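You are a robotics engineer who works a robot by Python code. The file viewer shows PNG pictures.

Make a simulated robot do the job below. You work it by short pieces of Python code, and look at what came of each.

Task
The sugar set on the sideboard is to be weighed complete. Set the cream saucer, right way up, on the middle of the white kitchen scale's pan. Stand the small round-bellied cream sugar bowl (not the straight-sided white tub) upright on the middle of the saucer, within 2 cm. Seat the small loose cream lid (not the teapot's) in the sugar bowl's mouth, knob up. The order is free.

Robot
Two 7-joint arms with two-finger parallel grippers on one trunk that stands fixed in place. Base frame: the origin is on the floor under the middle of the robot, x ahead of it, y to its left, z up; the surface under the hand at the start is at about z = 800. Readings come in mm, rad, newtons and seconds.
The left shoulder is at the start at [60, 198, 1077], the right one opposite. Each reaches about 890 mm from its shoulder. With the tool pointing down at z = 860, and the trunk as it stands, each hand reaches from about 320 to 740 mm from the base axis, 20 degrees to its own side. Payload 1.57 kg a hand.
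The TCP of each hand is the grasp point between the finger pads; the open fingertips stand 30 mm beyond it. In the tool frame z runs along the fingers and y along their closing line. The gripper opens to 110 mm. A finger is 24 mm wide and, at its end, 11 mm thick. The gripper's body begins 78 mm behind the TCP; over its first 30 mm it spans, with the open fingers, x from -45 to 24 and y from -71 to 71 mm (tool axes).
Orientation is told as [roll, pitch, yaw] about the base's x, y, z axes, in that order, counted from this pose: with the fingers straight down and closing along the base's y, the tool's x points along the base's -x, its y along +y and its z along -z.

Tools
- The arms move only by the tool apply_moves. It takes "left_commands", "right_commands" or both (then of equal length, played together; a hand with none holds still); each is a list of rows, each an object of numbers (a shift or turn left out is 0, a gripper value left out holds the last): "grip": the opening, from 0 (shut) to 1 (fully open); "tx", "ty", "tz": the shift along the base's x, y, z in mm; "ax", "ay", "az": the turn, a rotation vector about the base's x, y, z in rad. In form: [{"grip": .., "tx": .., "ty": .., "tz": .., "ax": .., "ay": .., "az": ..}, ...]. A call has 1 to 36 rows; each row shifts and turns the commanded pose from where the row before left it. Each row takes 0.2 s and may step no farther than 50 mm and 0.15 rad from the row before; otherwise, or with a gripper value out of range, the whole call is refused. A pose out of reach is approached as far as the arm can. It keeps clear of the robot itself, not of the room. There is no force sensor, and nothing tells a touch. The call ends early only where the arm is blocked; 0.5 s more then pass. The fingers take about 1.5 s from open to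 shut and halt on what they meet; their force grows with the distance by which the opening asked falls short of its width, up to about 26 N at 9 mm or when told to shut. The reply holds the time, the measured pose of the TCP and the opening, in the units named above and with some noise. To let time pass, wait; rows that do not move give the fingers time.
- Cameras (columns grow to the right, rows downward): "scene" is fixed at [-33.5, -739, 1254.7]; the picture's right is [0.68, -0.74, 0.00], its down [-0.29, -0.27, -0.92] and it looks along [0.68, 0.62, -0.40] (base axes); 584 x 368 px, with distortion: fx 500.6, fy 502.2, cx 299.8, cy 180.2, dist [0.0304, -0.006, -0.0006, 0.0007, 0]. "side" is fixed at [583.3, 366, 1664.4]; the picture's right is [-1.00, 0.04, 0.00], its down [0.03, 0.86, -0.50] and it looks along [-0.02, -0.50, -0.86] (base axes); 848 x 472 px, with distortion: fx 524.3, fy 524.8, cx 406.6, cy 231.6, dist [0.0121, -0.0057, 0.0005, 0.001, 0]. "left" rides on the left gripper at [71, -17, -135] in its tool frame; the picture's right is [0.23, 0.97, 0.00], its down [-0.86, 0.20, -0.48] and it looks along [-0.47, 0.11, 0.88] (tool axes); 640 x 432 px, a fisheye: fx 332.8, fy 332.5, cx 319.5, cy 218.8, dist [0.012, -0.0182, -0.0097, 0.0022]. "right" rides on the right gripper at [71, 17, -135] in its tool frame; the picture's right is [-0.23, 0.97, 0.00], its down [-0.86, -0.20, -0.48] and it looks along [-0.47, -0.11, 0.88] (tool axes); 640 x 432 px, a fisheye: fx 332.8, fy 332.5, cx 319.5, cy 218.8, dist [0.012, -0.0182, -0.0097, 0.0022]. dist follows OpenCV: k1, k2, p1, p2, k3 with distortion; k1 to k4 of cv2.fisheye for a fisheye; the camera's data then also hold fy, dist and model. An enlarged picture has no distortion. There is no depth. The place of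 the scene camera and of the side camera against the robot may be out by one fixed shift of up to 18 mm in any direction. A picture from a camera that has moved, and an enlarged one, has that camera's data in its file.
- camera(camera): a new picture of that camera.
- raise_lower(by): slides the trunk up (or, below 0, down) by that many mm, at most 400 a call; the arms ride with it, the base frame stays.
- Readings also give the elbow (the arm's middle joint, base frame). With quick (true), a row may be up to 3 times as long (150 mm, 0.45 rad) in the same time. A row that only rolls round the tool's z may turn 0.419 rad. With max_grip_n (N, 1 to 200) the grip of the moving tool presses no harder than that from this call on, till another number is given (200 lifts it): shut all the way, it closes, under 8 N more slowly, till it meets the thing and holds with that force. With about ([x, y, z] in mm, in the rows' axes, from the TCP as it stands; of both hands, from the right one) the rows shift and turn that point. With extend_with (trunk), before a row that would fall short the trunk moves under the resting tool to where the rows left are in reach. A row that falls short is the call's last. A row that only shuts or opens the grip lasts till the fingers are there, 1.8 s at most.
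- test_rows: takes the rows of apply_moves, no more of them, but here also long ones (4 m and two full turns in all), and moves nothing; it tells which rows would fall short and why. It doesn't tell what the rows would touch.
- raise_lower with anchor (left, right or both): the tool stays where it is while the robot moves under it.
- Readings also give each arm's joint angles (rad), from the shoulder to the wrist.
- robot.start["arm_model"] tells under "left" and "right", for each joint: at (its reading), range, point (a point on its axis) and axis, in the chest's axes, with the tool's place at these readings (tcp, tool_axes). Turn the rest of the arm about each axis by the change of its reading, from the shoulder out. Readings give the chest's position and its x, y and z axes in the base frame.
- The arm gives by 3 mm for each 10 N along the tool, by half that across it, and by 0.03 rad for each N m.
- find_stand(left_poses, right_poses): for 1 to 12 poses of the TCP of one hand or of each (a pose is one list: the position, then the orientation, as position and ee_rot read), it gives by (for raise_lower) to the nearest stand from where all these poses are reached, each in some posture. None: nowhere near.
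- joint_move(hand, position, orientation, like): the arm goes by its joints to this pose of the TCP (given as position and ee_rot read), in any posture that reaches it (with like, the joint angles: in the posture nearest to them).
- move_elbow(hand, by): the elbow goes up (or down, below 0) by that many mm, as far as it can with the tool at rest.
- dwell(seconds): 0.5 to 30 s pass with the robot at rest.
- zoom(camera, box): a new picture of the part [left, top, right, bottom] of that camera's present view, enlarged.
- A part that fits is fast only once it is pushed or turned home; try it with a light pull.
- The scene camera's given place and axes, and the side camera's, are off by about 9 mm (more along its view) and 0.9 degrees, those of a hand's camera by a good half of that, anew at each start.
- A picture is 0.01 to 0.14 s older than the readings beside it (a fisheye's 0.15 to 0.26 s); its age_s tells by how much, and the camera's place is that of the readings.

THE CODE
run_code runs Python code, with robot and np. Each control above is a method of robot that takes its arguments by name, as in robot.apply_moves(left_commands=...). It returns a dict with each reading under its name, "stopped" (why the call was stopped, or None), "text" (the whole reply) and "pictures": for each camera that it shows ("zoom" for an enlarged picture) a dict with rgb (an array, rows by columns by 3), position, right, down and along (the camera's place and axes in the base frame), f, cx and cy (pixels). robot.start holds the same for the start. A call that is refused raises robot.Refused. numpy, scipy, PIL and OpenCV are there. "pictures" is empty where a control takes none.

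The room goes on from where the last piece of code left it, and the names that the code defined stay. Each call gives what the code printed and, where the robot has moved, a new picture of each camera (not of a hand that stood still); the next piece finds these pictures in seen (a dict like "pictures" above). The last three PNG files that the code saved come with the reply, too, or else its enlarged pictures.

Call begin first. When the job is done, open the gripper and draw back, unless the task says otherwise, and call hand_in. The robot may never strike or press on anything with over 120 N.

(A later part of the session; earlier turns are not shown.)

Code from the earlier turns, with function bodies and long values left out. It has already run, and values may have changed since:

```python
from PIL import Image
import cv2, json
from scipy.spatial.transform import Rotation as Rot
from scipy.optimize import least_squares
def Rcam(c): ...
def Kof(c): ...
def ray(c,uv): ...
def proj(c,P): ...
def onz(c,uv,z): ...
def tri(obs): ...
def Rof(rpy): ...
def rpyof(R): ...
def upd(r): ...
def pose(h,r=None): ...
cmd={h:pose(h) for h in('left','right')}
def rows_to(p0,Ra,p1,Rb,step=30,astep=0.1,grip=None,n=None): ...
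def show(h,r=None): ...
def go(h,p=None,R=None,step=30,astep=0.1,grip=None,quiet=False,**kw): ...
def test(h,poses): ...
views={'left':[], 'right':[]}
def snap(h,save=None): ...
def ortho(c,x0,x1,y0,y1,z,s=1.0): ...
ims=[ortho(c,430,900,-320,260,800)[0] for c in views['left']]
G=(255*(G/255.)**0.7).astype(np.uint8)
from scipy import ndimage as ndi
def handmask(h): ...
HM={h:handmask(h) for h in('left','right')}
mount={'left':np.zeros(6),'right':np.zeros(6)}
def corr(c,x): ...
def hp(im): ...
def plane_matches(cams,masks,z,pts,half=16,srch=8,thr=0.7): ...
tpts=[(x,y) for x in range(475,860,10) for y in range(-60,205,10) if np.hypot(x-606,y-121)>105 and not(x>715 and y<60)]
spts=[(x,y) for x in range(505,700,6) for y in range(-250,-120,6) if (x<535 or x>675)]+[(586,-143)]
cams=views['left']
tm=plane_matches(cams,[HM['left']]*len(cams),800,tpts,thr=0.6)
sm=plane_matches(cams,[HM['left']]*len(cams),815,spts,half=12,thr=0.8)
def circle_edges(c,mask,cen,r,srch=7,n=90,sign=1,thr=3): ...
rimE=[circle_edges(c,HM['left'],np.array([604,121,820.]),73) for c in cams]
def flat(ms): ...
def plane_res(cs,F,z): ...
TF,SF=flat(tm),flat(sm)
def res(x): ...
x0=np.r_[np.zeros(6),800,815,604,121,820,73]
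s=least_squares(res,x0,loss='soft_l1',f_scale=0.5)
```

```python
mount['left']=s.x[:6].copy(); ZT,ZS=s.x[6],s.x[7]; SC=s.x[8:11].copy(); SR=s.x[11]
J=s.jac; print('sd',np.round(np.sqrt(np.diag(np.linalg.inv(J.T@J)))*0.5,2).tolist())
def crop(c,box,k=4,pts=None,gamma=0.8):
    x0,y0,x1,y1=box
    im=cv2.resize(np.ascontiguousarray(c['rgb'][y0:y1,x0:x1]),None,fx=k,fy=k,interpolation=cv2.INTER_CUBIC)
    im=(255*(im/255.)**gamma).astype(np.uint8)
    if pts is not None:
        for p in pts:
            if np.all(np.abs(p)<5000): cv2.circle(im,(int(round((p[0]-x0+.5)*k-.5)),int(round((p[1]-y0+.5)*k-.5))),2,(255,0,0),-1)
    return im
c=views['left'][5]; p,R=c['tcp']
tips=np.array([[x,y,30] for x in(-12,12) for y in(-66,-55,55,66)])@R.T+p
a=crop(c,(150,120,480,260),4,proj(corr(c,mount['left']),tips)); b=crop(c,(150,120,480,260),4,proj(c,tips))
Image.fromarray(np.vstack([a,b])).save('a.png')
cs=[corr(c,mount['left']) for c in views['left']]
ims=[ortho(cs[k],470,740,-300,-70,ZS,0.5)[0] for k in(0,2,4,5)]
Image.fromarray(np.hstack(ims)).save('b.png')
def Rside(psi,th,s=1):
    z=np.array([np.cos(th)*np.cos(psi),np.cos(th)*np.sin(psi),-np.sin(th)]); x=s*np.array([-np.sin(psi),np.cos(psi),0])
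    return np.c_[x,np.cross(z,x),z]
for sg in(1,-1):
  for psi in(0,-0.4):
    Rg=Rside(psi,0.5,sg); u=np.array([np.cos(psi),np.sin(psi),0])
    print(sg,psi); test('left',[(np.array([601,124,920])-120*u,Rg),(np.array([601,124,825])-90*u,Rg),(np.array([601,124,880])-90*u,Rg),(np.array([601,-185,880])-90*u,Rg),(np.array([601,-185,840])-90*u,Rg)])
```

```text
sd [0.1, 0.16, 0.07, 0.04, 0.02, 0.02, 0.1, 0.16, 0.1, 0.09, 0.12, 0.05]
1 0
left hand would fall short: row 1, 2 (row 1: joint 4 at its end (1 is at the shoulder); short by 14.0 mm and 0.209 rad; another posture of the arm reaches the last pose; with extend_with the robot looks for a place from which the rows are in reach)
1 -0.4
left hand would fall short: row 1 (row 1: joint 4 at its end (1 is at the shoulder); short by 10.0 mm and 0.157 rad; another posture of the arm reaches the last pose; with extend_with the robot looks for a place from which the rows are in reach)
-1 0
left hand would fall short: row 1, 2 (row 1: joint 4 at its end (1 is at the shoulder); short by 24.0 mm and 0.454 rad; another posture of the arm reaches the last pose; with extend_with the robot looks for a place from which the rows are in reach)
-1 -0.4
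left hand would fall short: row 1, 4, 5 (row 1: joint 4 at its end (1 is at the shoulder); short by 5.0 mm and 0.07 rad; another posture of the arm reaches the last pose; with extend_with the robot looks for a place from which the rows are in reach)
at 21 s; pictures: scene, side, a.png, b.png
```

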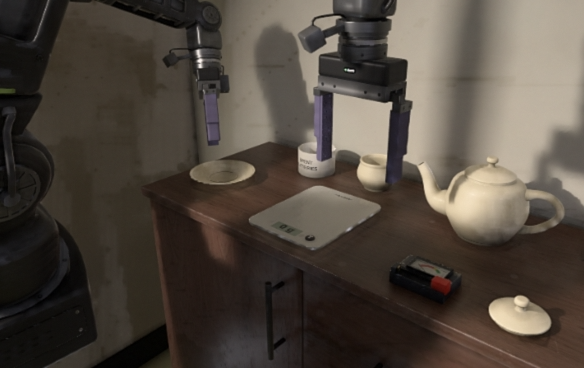

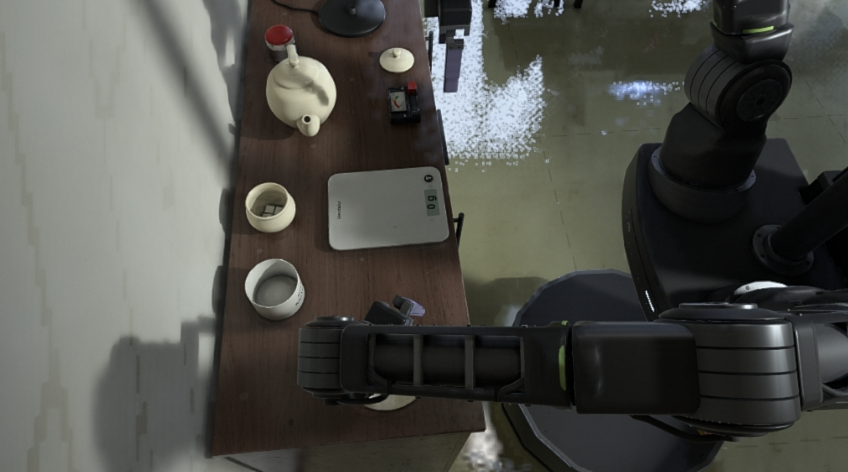

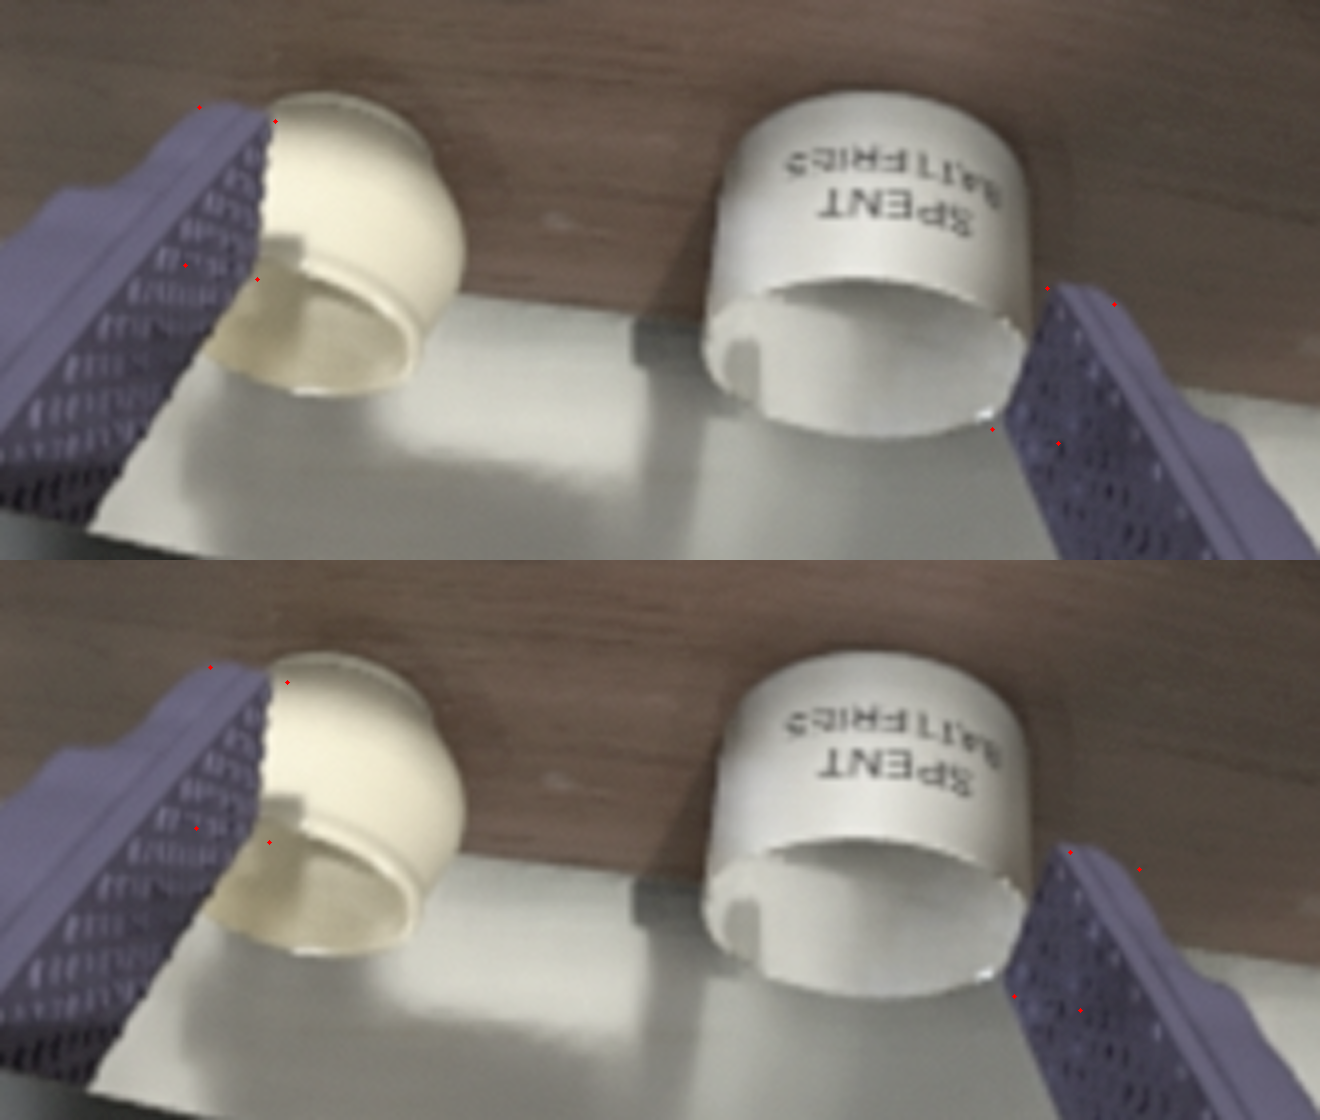

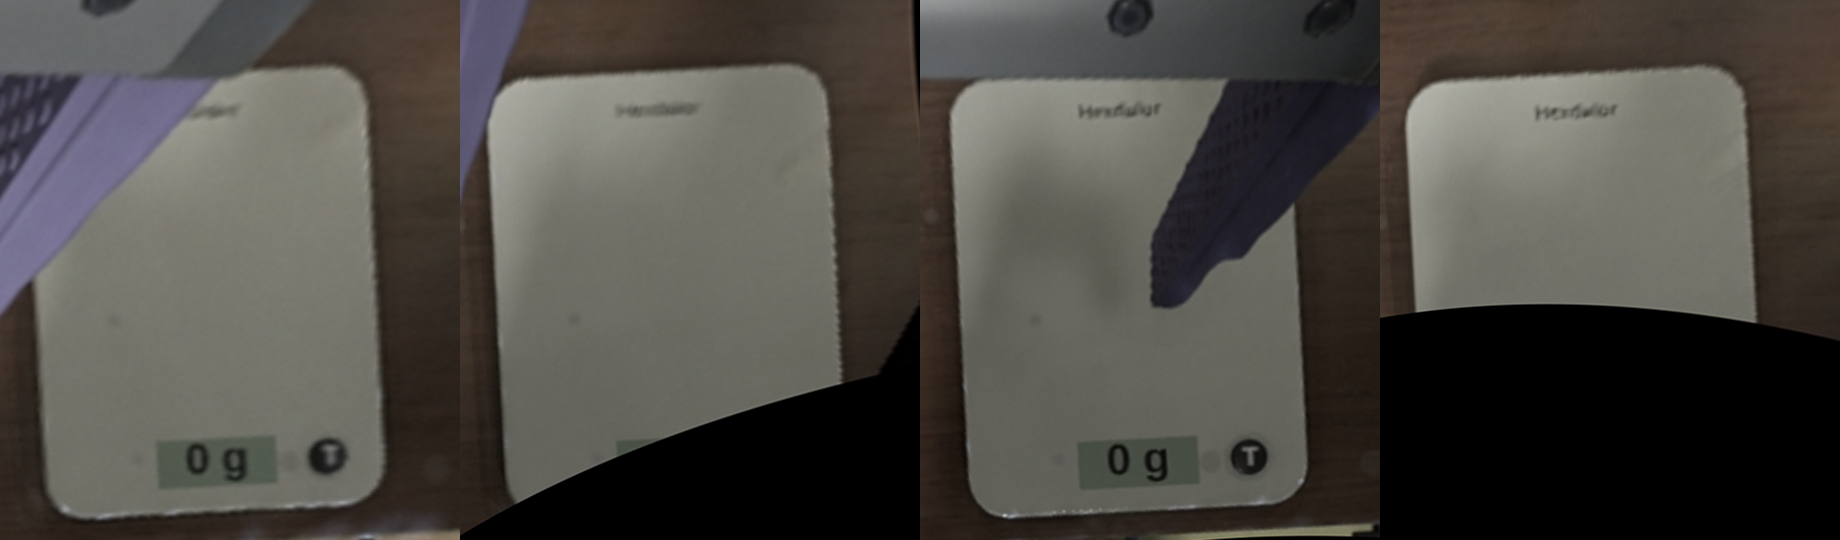

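```python
def resync():
    for h in('left','right'): cmd[h]=pose(h)
r=upd(robot.raise_lower(by=60)); show('left'); show('right'); resync()
psi=-0.3; u=np.array([np.cos(psi),np.sin(psi),0]); Rg=Rside(psi,0.5,1)
C=np.array([SC[0],SC[1],0])
def at(rad,z,C=C): return C-rad*u+[0,0,z]
test('left',[(at(120,920),Rg),(at(130,850),Rg),(at(90,825),Rg),(at(90,880),Rg),(at(90,880,np.array([600,-174,0])),Rg),(at(90,840,np.array([600,-174,0])),Rg),(at(130,860,np.array([600,-174,0])),Rg)])
```

```text
left [588.8 134.2 980.7] [-0.403, -0.003, -0.602] w 110.0 q [0.01, 0.87, 0.05, 1.12, -0.04, 1.38, -0.52] elb [318.6, 259.2, 1295.8] chest z 1137.8 t 22.3 stopped None
right [ 475.7 -352.4 1079.8] [0.003, 0.001, -0.002] w 110.0 q [-0.09, 0.19, -0.32, 1.7, -0.3, 1.2, -0.12] elb [152.8, -302.5, 1415.9] chest z 1137.8 t 22.3 stopped None
left hand would fall short: row 1, 2 (row 1: joint 4 at its end (1 is at the shoulder); short by 13.0 mm and 0.175 rad; another posture of the arm reaches the last pose; with extend_with the robot looks for a place from which the rows are in reach)
at 22 s; pictures: scene, right, left, side
```

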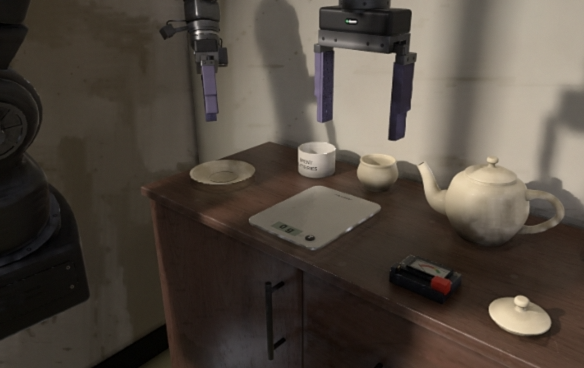

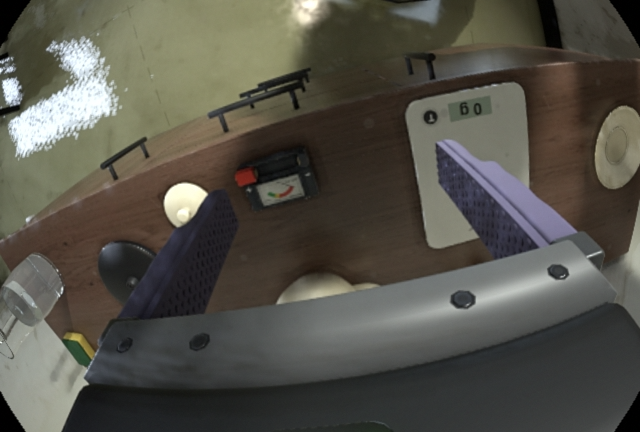

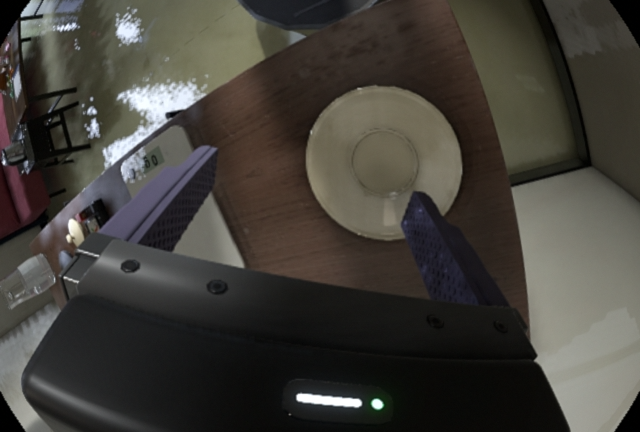

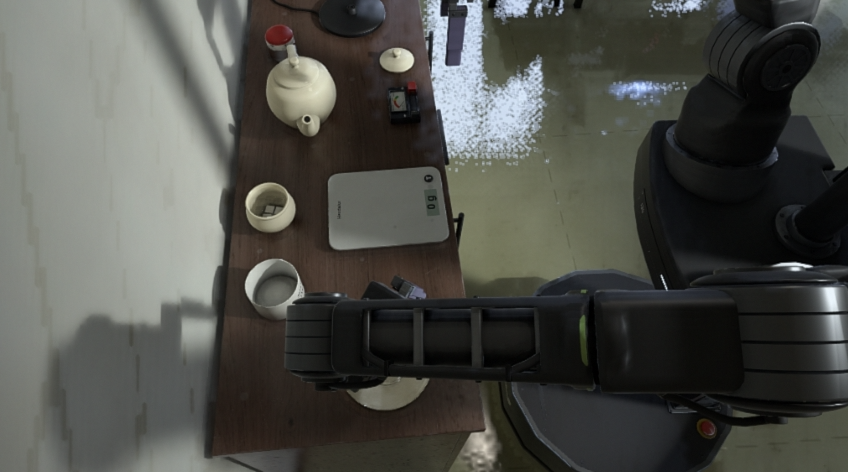

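```python
CS=np.array([600,-174,0.])
for psi in(-0.5,-0.65):
  u=np.array([np.cos(psi),np.sin(psi),0]); Rg=Rside(psi,0.5,1)
  print(psi)
  test('left',[(at(60,900),Rside(psi,0.7,1)),(at(125,850),Rg),(at(90,825),Rg),(at(90,880),Rg),(at(90,880,CS),Rg),(at(90,840,CS),Rg),(at(130,860,CS),Rg)])
  test('left',[(at(60,900),Rside(psi,0.7,1)),(at(125,850),Rside(psi,0.4,1)),(at(90,825),Rside(psi,0.4,1)),(at(90,880),Rside(psi,0.3,1)),(at(90,880,CS),Rside(psi,0.3,1)),(at(90,840,CS),Rside(psi,0.3,1)),(at(130,860,CS),Rside(psi,0.3,1))])
```

```text
-0.5
every row is in reach
every row is in reach
-0.65
every row is in reach
every row is in reach
at 22 s; pictures: scene, side
```

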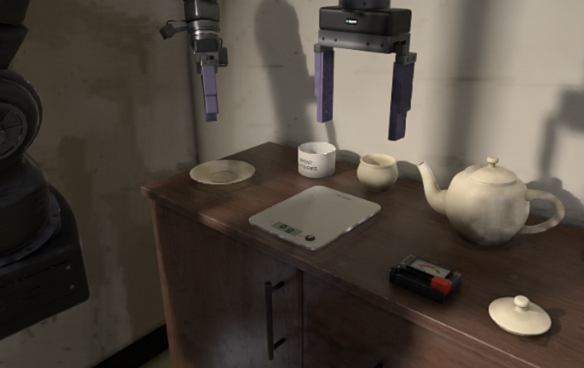

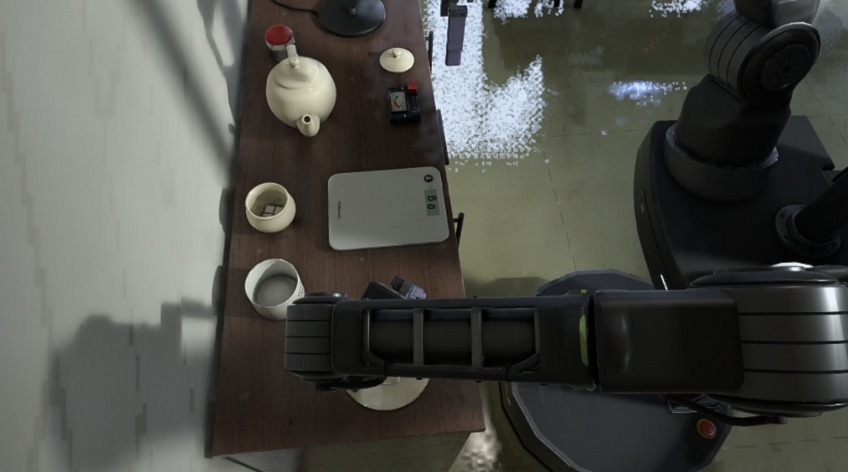

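```python
psi=-0.5; u=np.array([np.cos(psi),np.sin(psi),0]); Rg=Rside(psi,0.5,1)
go('left',at(60,910),Rside(psi,0.7,1),grip=0.25)
go('left',at(128,852),Rg,step=20); c=snap('left')
```

```text
left [547.6 152.4 912.3] [0.871, -0.001, -2.073] w 27.4 q [-0.17, 0.54, -0.38, 2.28, -0.79, -0.55, -1.44] elb [245.5, 267.2, 1377.6] chest z 1136.6 t 26.6 stopped None
left [488.6 184.7 854.8] [1.072, -0.001, -2.071] w 27.4 q [0.06, 0.79, -0.44, 2.39, -0.82, -1.14, -1.68] elb [299.0, 294.7, 1308.7] chest z 1136.6 t 28.0 stopped None
at 28 s; pictures: scene, left, side
```

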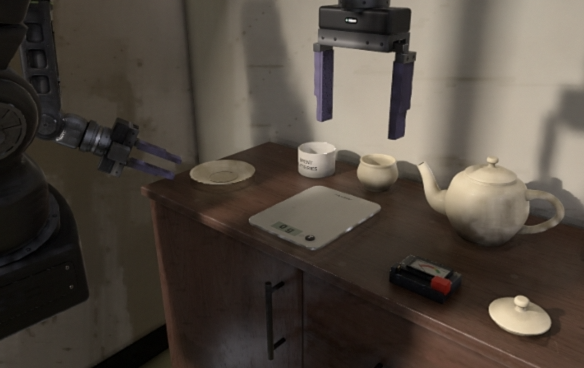

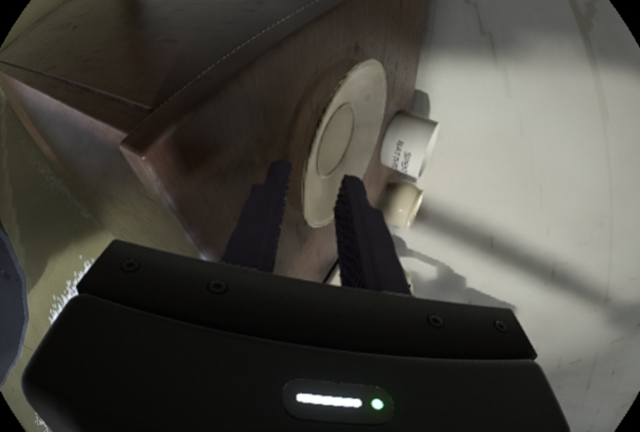

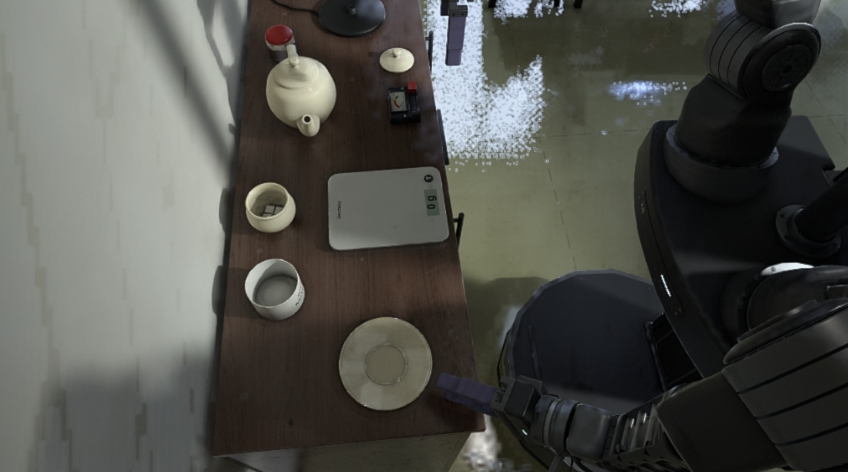

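```python
def virt(c,target,f=1500,size=(900,500),up=(0,0,1)):
    al=np.array(target,float)-c['position']; al/=np.linalg.norm(al)
    rt=np.cross(al,up); rt/=np.linalg.norm(rt); dn=np.cross(al,rt)
    W,H=size; v=dict(position=np.array(c['position']),right=rt,down=dn,along=al,f=f,cx=(W-1)/2,cy=(H-1)/2)
    yy,xx=np.mgrid[:H,:W]; D=al+((xx.ravel()-v['cx'])/f)[:,None]*rt+((yy.ravel()-v['cy'])/f)[:,None]*dn
    uv=proj(c,c['position']+100*D).astype(np.float32)
    v['rgb']=cv2.remap(np.ascontiguousarray(c['rgb']),uv[:,0].reshape(H,W),uv[:,1].reshape(H,W),cv2.INTER_CUBIC)
    return v
def draw(v,P=None,gamma=0.7,col=(255,0,0)):
    im=(255*(v['rgb']/255.)**gamma).astype(np.uint8)
    if P is not None:
        for p in proj(v,P):
            if np.all(np.abs(p)<5000): cv2.circle(im,(int(round(p[0])),int(round(p[1]))),1,col,-1)
    return im
def circ(cen,r,n=48):
    a=np.linspace(0,2*np.pi,n,endpoint=False); return np.array(cen,float)+r*np.c_[np.cos(a),np.sin(a),0*a]
def zoomh(h,box):
    z=dict(robot.zoom(camera=h,box=box)['pictures']['zoom'])
    if h in mount:
        c=robot.camera(camera=h)['pictures'][h]; cc=corr(c,mount[h]); M=Rcam(cc).T@Rcam(c)
        z['position']=cc['position']
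        for k in('right','down','along'): z[k]=M@z[k]
    return z
test('left',[(at(135,838),Rside(psi,0.2,1))])
```

```text
every row is in reach
at 28 s; pictures: scene, side
```

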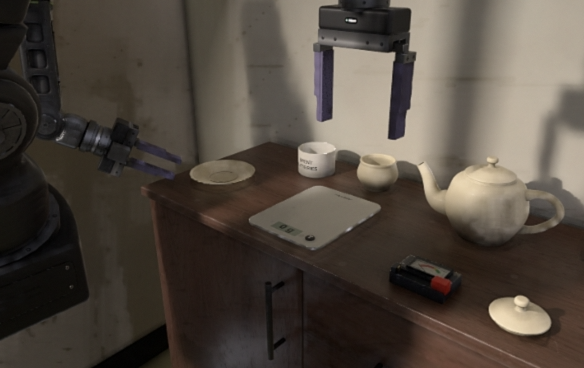

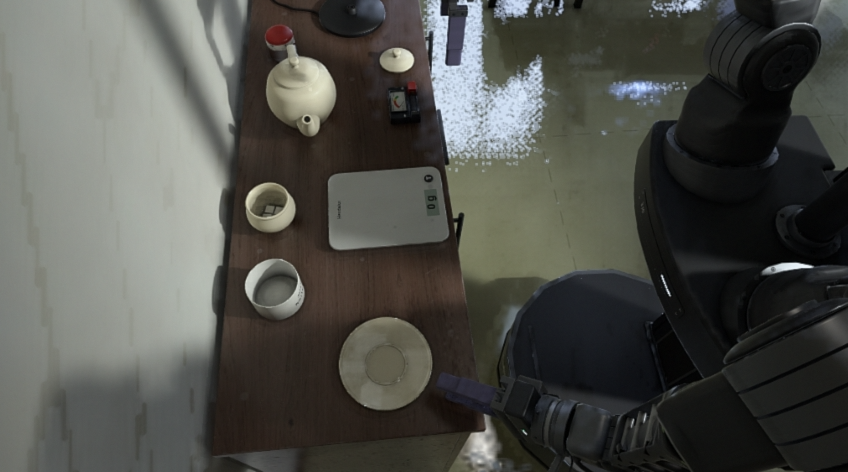

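```python
go('left',at(135,838),Rside(psi,0.2,1),step=10,astep=0.06); c=snap('left')
cc=corr(c,mount['left']); print(cc['position'])
q=proj(c,SC-[0,0,8]); print(q)
z=zoomh('left',[int(q[0]-110),max(0,int(q[1]-110)),int(q[0]+110),int(q[1]+110)])
v=virt(z,SC-[0,0,8],f=1700,size=(1300,450)); vS=v
Image.fromarray(np.vstack([draw(v,gamma=0.55),draw(v,np.r_[circ(SC,SR),circ([SC[0],SC[1],ZT],35)],gamma=0.55)])).save('a.png')
```

```text
left [482.3 187.9 839.1] [1.369, 0.0, -2.07] w 27.4 q [0.49, 1.01, -0.19, 2.25, -1.01, -1.41, -1.9] elb [301.9, 375.1, 1216.2] chest z 1138.1 t 29.9 stopped None
[395.5 319.  851.4]
[318.3 138.9]
at 30 s; pictures: scene, left, side, a.png
```

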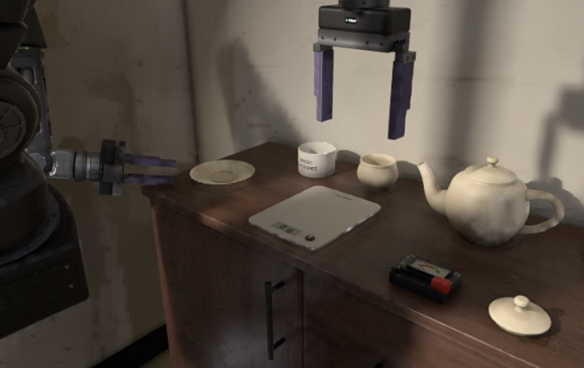

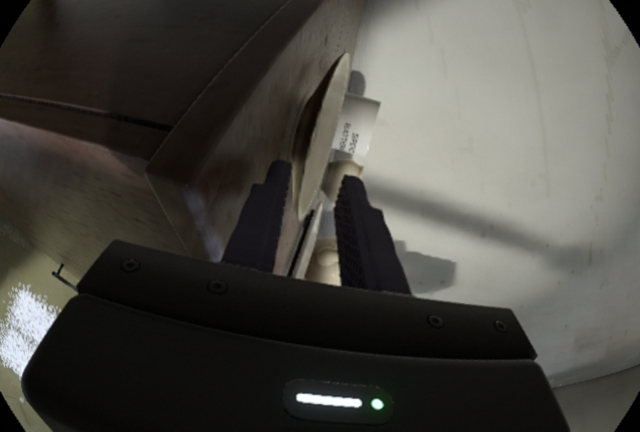

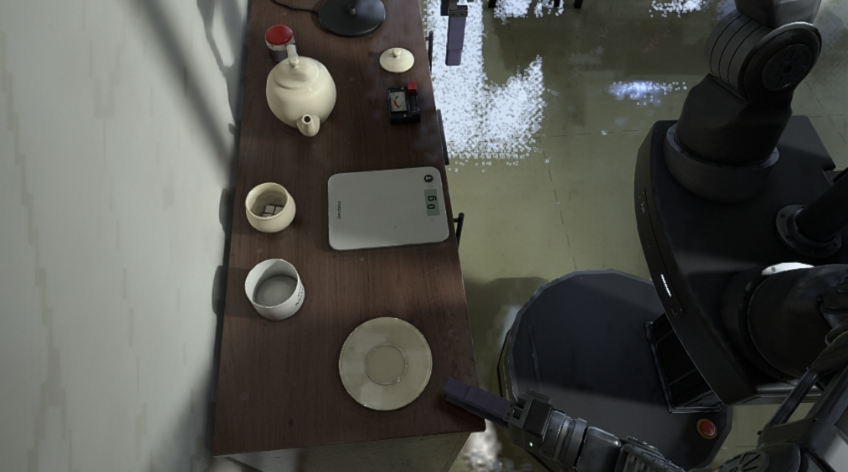

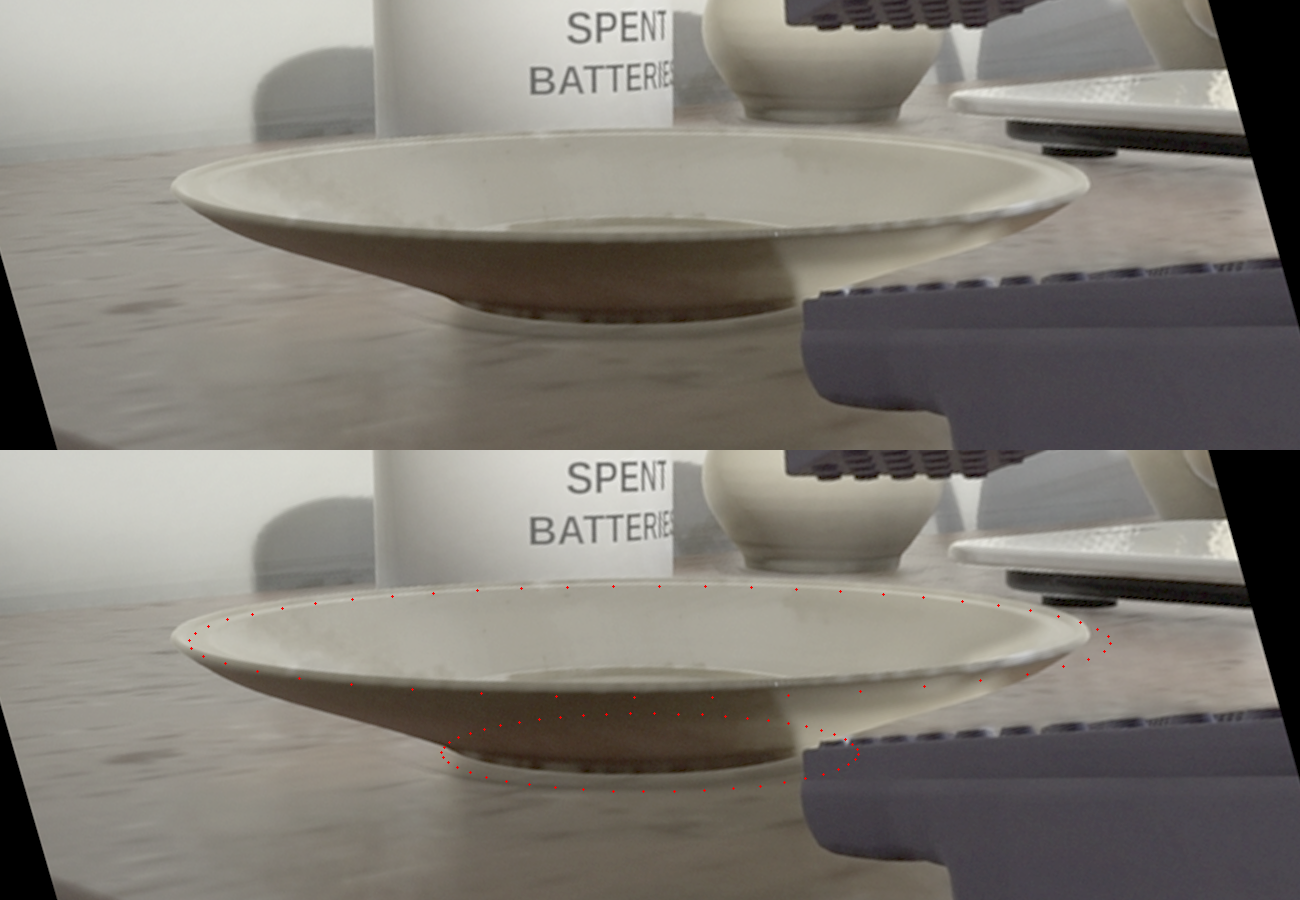

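```python
p,R=c['tcp']
z2=zoomh('left',[200,140,420,300])
zs=np.arange(-60,40,0.1); ys=np.arange(40,-40,-0.1)
Y,Z=np.meshgrid(ys,zs,indexing='ij')
P=np.c_[np.full(Y.size,12.),Y.ravel(),Z.ravel()]@R.T+p
uv=proj(z2,P).astype(np.float32)
im=cv2.remap(np.ascontiguousarray(z2['rgb']),uv[:,0].reshape(Y.shape),uv[:,1].reshape(Y.shape),cv2.INTER_CUBIC)
im=(255*(im/255.)**0.5).astype(np.uint8)
for k in range(0,1000,100): cv2.line(im,(k,0),(k,799),(255,0,0),1); cv2.putText(im,str(-60+k//10),(k+2,14),0,0.5,(255,0,0))
for k in range(0,800,100): cv2.line(im,(0,k),(999,k),(255,0,0),1); cv2.putText(im,str(40-k//10),(2,k-2),0,0.5,(255,0,0))
Image.fromarray(im).save('a.png'); Image.fromarray(draw(z2,gamma=0.5)).save('b.png')
```

```text
at 30 s; pictures: a.png, b.png
```

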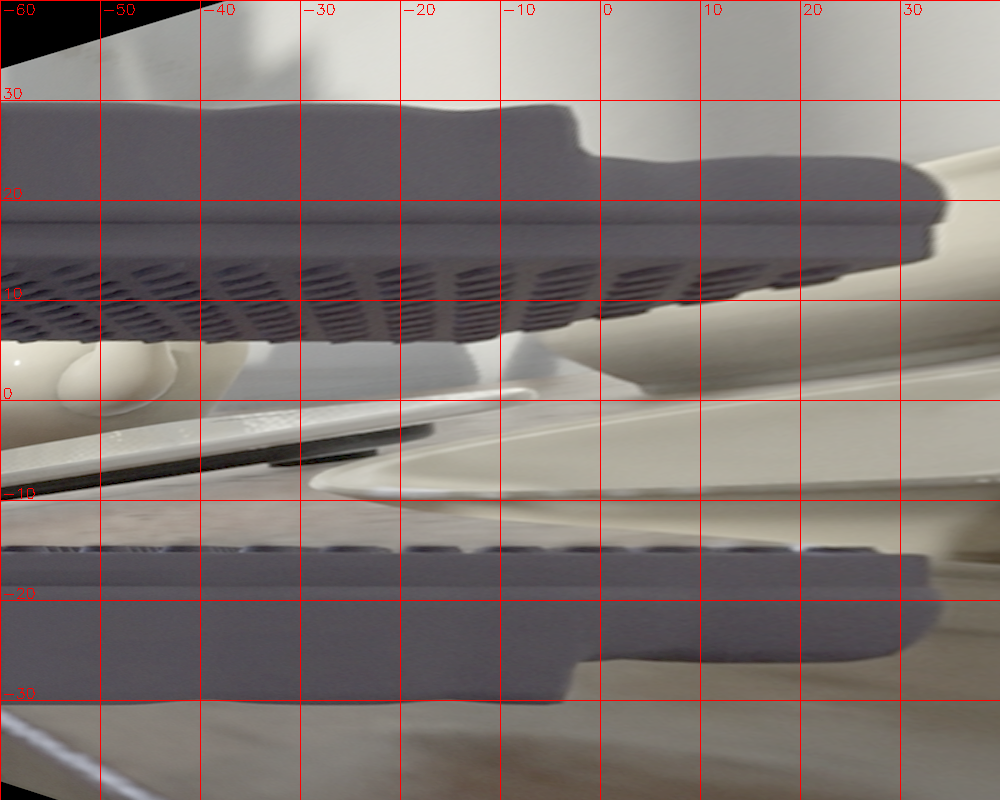

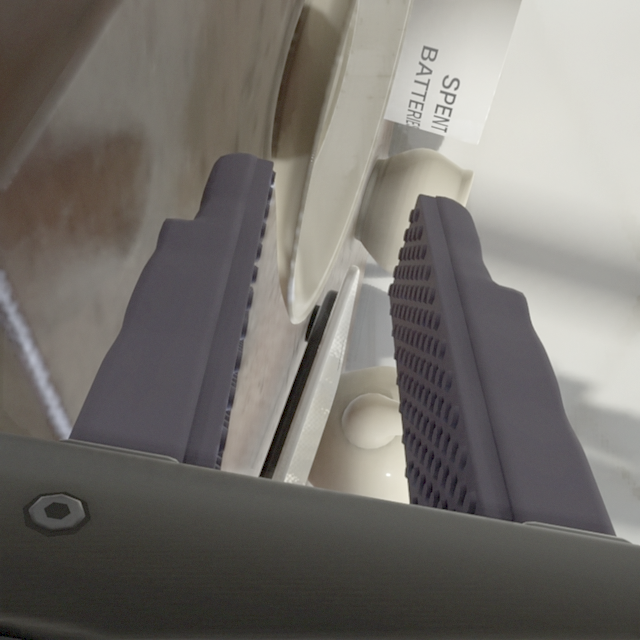

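```python
cams=views['left']; print(len(cams))
cs=[corr(c,mount['left']) for c in cams]
ims=[]
for k in(9,10):
    v=virt(cs[k],SC-[0,0,8],f=1500,size=(1100,420))
    ims.append(draw(v,circ(SC,SR),gamma=0.6))
Image.fromarray(np.vstack(ims)).save('a.png')
for k,c_ in enumerate(cs[:9]):
    e=onz(c_,rimE[k],SC[2])[:,:2]
    f=least_squares(lambda x:np.linalg.norm(e-x[:2],axis=1)-x[2],[600,124,74],loss='soft_l1',f_scale=0.3)
    print(k,np.round(f.x,2).tolist())
```

```text
11
0 [601.08, 123.3, 74.74]
1 [602.13, 124.06, 75.07]
2 [601.31, 122.71, 74.17]
3 [600.81, 124.26, 74.56]
4 [601.35, 123.64, 74.85]
5 [599.9, 125.05, 75.0]
6 [600.15, 124.48, 74.39]
7 [600.68, 124.46, 74.44]
8 [601.43, 124.39, 75.07]
at 30 s; pictures: a.png
```

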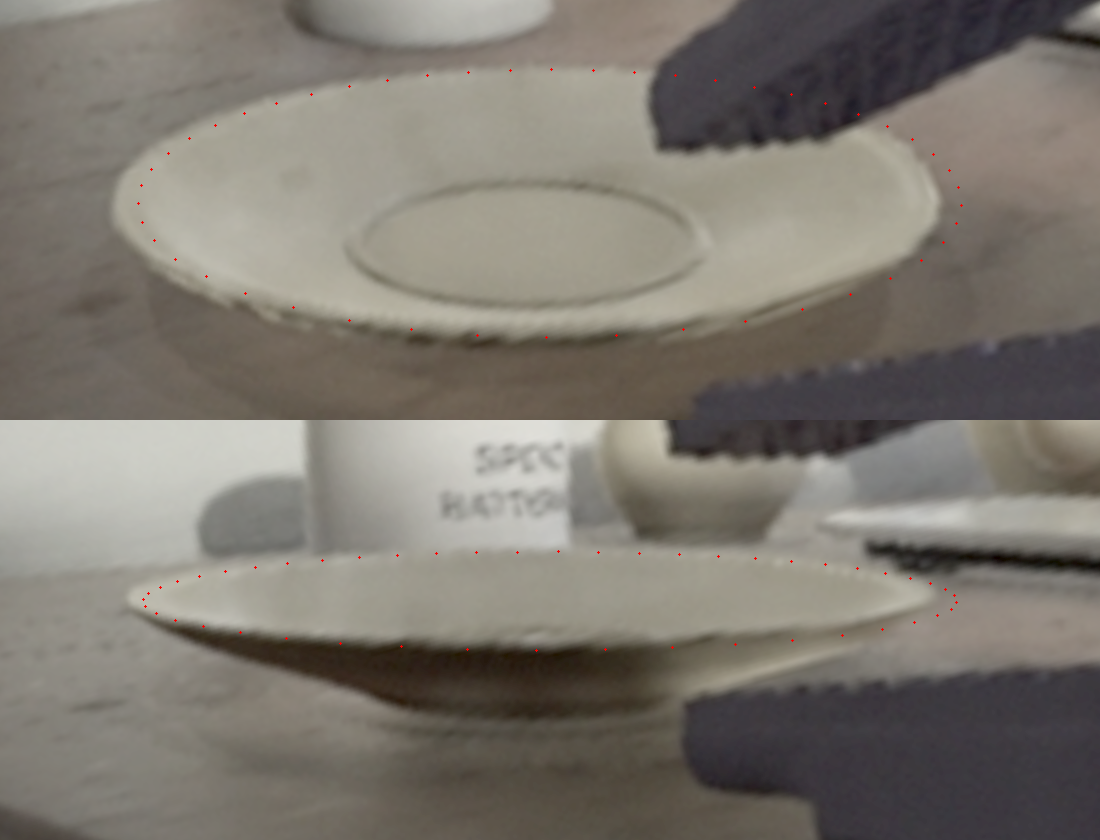

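```python
C=np.array([603.5,126.8,0]); 
def at(rad,z,C_=None): return (C if C_ is None else C_)-rad*u+[0,0,z]
G=at(83.4,830.5)
go('left',G-28*Rg[:,2],Rg,step=10,astep=0.06,grip=14/110); c=snap('left')
def fit_circle_view(z,cen,r,mask=None,free_r=False,n=120,srch=(14,7,4),thr=1.5):
    x=np.r_[cen,r]
    for sr in srch:
        e=circle_edges(z,mask,x[:3],x[3],srch=sr,n=n,thr=thr)
        def f(y):
            pp=proj(z,circ(y[:3],r,720)); 
            d=np.linalg.norm(e[:,None]-pp[None],axis=2); i=d.argmin(1)
            t=pp[(i+1)%720]-pp[i-1]; t/=np.linalg.norm(t,axis=1)[:,None]; w=e-pp[i]
            return w[:,0]*t[:,1]-w[:,1]*t[:,0]
        s_=least_squares(f,x[:3],loss='cauchy',f_scale=0.7); x[:3]=s_.x
    return x[:3],e,np.median(abs(s_.fun))
q=proj(c,SC-[0,0,8]); print(q)
z=zoomh('left',[int(q[0]-120),max(0,int(q[1]-120)),int(q[0]+120),int(q[1]+120)])
cen,e,m=fit_circle_view(z,np.array([C[0],C[1],818.5]),SR); print(cen,m,len(e))
v=virt(z,cen-[0,0,8]-10*u,f=1500,size=(1300,650))
Image.fromarray(draw(v,circ(cen,SR,96),gamma=0.6)).save('a.png')
```

```text
left [509.6 179.3 844.7] [1.073, -0.007, -2.07] w 14.1 q [0.38, 0.78, -0.11, 2.32, -0.81, -0.95, -1.83] elb [283.9, 350.5, 1287.6] chest z 1137.7 t 31.8 stopped None
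[344.9 158.1]
[603.8 124.8 818.3] 0.6007982158704456 111
at 32 s; pictures: scene, left, side, a.png
```

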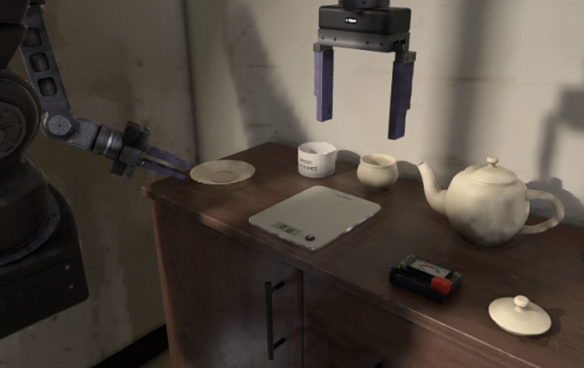

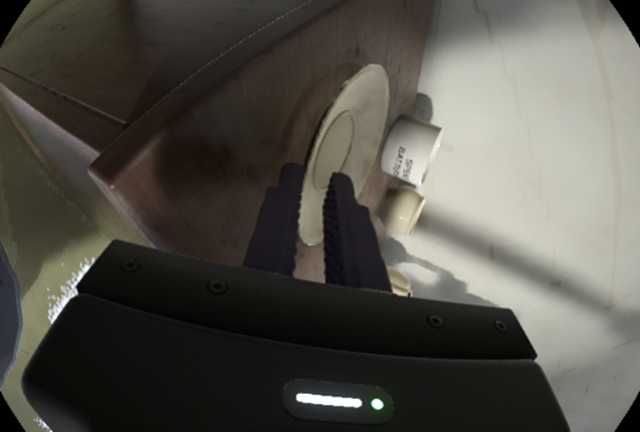

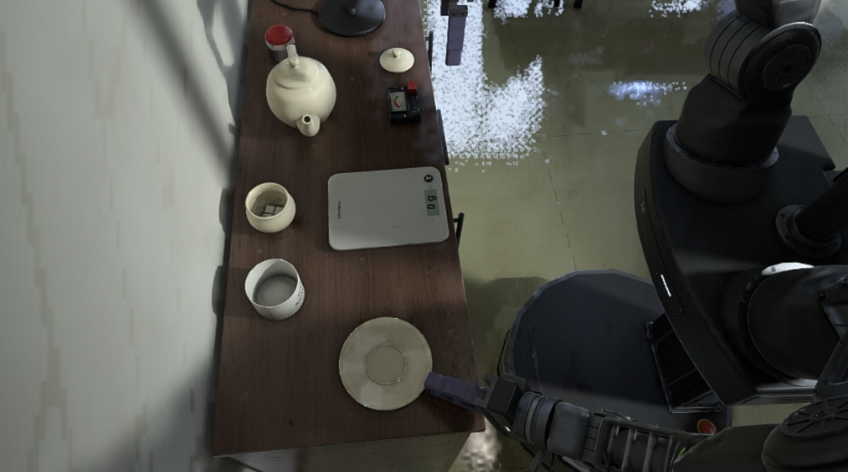

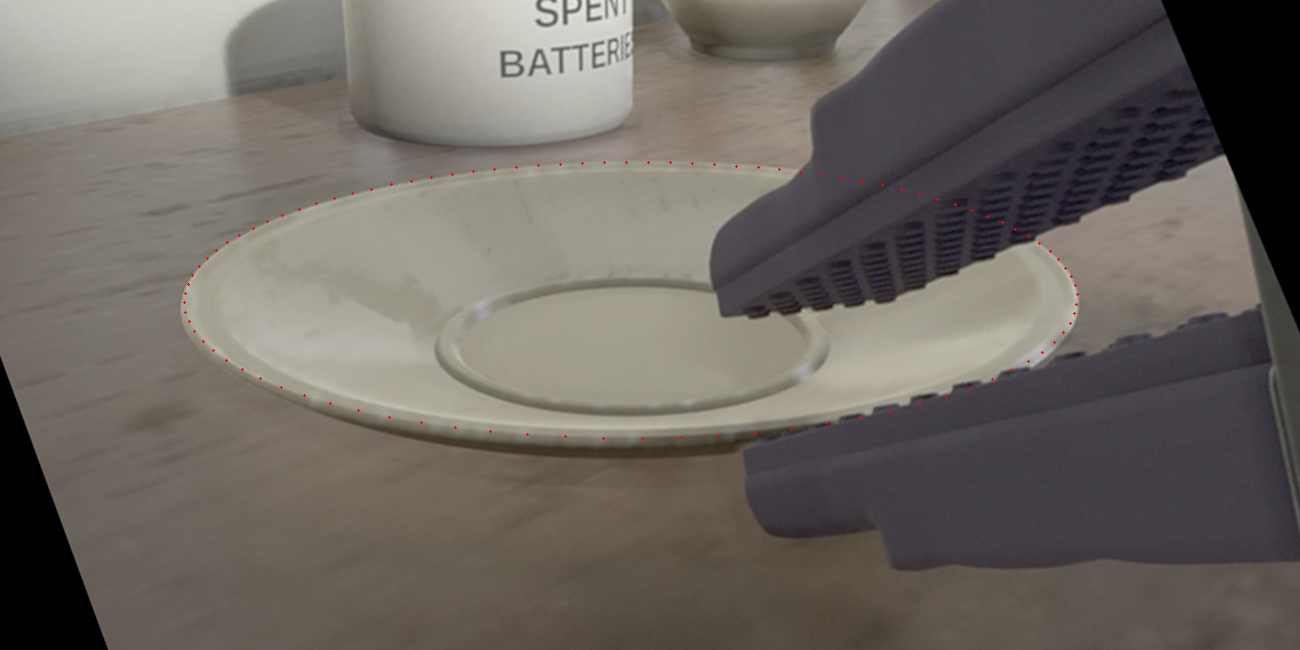

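```python
def tool(h,P):
    p,R=pose(h); return (np.array(P)-p)@R
def look_saucer(cen0,name='a.png'):
    c=snap('left'); q=proj(c,cen0-[0,0,8])
    z=zoomh('left',[int(q[0]-130),max(0,int(q[1]-130)),int(q[0]+130),int(q[1]+130)])
    cen,e,m=fit_circle_view(z,cen0,SR); print('cen',cen,m,len(e),'rim in tool',tool('left',cen-SR*u))
    v=virt(z,cen-[0,0,8]-15*u,f=1400,size=(1300,650))
    Image.fromarray(draw(v,circ(cen,SR,96),gamma=0.6)).save(name); return cen,z
print(tool('left',cen-SR*u))
go('left',cmd['left'][0]+Rg@[-2.3,-2.6,4],step=5)
go('left',cmd['left'][0]+Rg@[0,0,14],step=4)
cen1,z=look_saucer(cen)
```

```text
[-2.5 -6.9 42.6]
left [508.6 175.  840.2] [1.073, -0.007, -2.07] w 14.1 q [0.37, 0.79, -0.1, 2.31, -0.8, -0.96, -1.84] elb [286.9, 350.9, 1284.9] chest z 1137.7 t 33.0 stopped None
left [519.6 168.8 833.9] [1.073, -0.007, -2.07] w 14.1 q [0.36, 0.83, -0.09, 2.27, -0.78, -0.95, -1.84] elb [294.6, 344.7, 1276.2] chest z 1137.7 t 34.1 stopped None
cen [604.9 122.1 816.6] 0.6549773410233 100 rim in tool [ 0.1 -4.4 28.2]
at 35 s; pictures: scene, left, side, a.png
```

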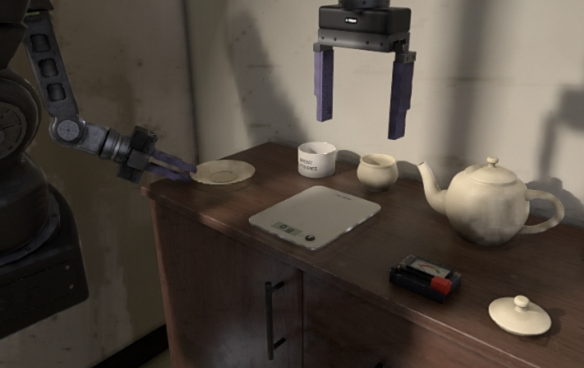

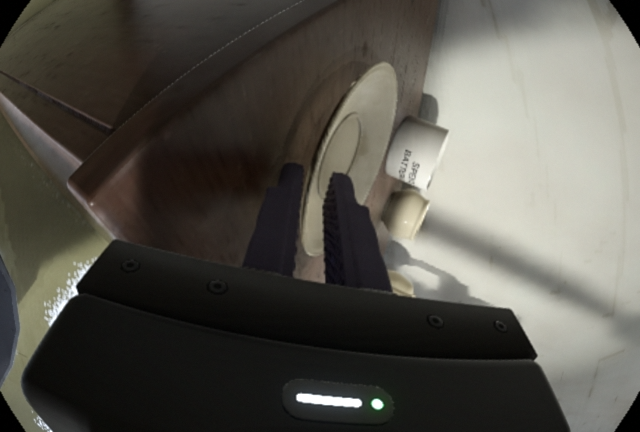

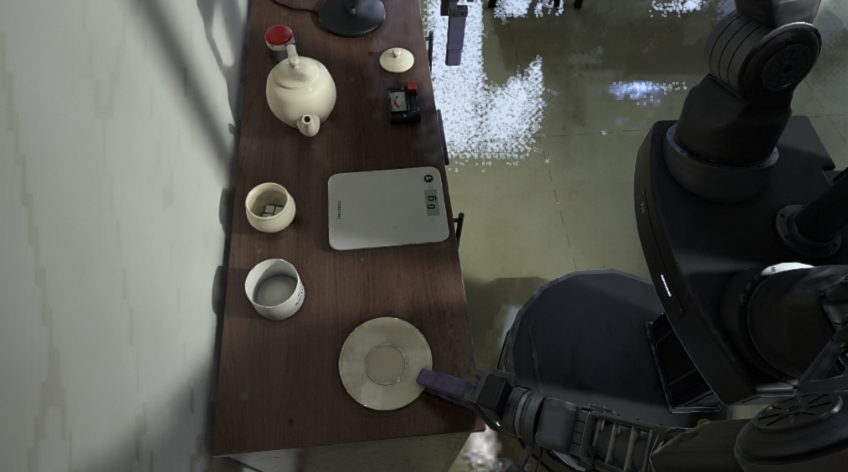

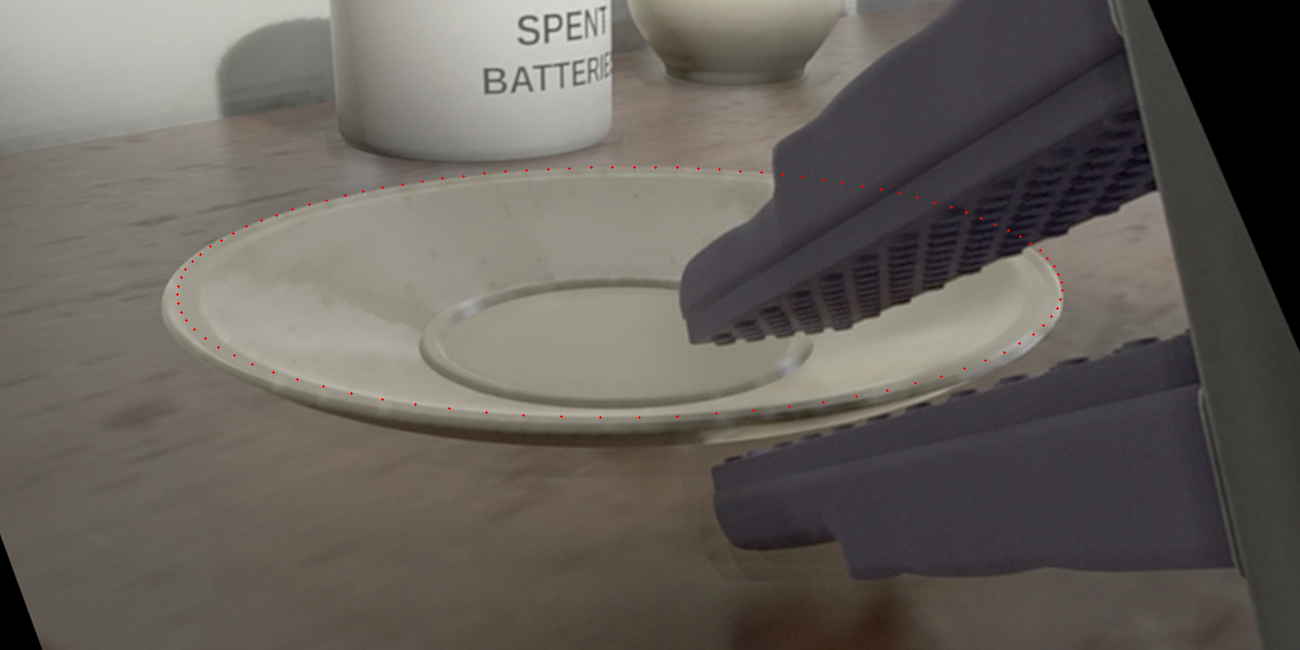

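```python
go('left',cmd['left'][0]+Rg@[0,0,10],step=2.5)
c=snap('left'); q=proj(c,cen-[0,0,8])
z=zoomh('left',[int(q[0]-130),max(0,int(q[1]-130)),int(q[0]+130),int(q[1]+130)])
v=virt(z,cen-[0,0,8]-15*u,f=1400,size=(1300,650))
Image.fromarray(draw(v,circ(cen,SR,96),gamma=0.6)).save('a.png')
print(tool('left',cen-SR*u))
z3=robot.zoom(camera='scene',box=[150,140,260,205]); Image.fromarray(draw(z3['pictures']['zoom'],gamma=0.6)).save('b.png')
```

```text
left [526.  166.3 830.3] [1.074, -0.006, -2.069] w 14.0 q [0.35, 0.85, -0.09, 2.25, -0.76, -0.94, -1.84] elb [296.4, 346.6, 1273.6] chest z 1137.0 t 35.6 stopped None
[ 0.9 -4.1 17.6]
at 36 s; pictures: scene, left, side, a.png, b.png
```

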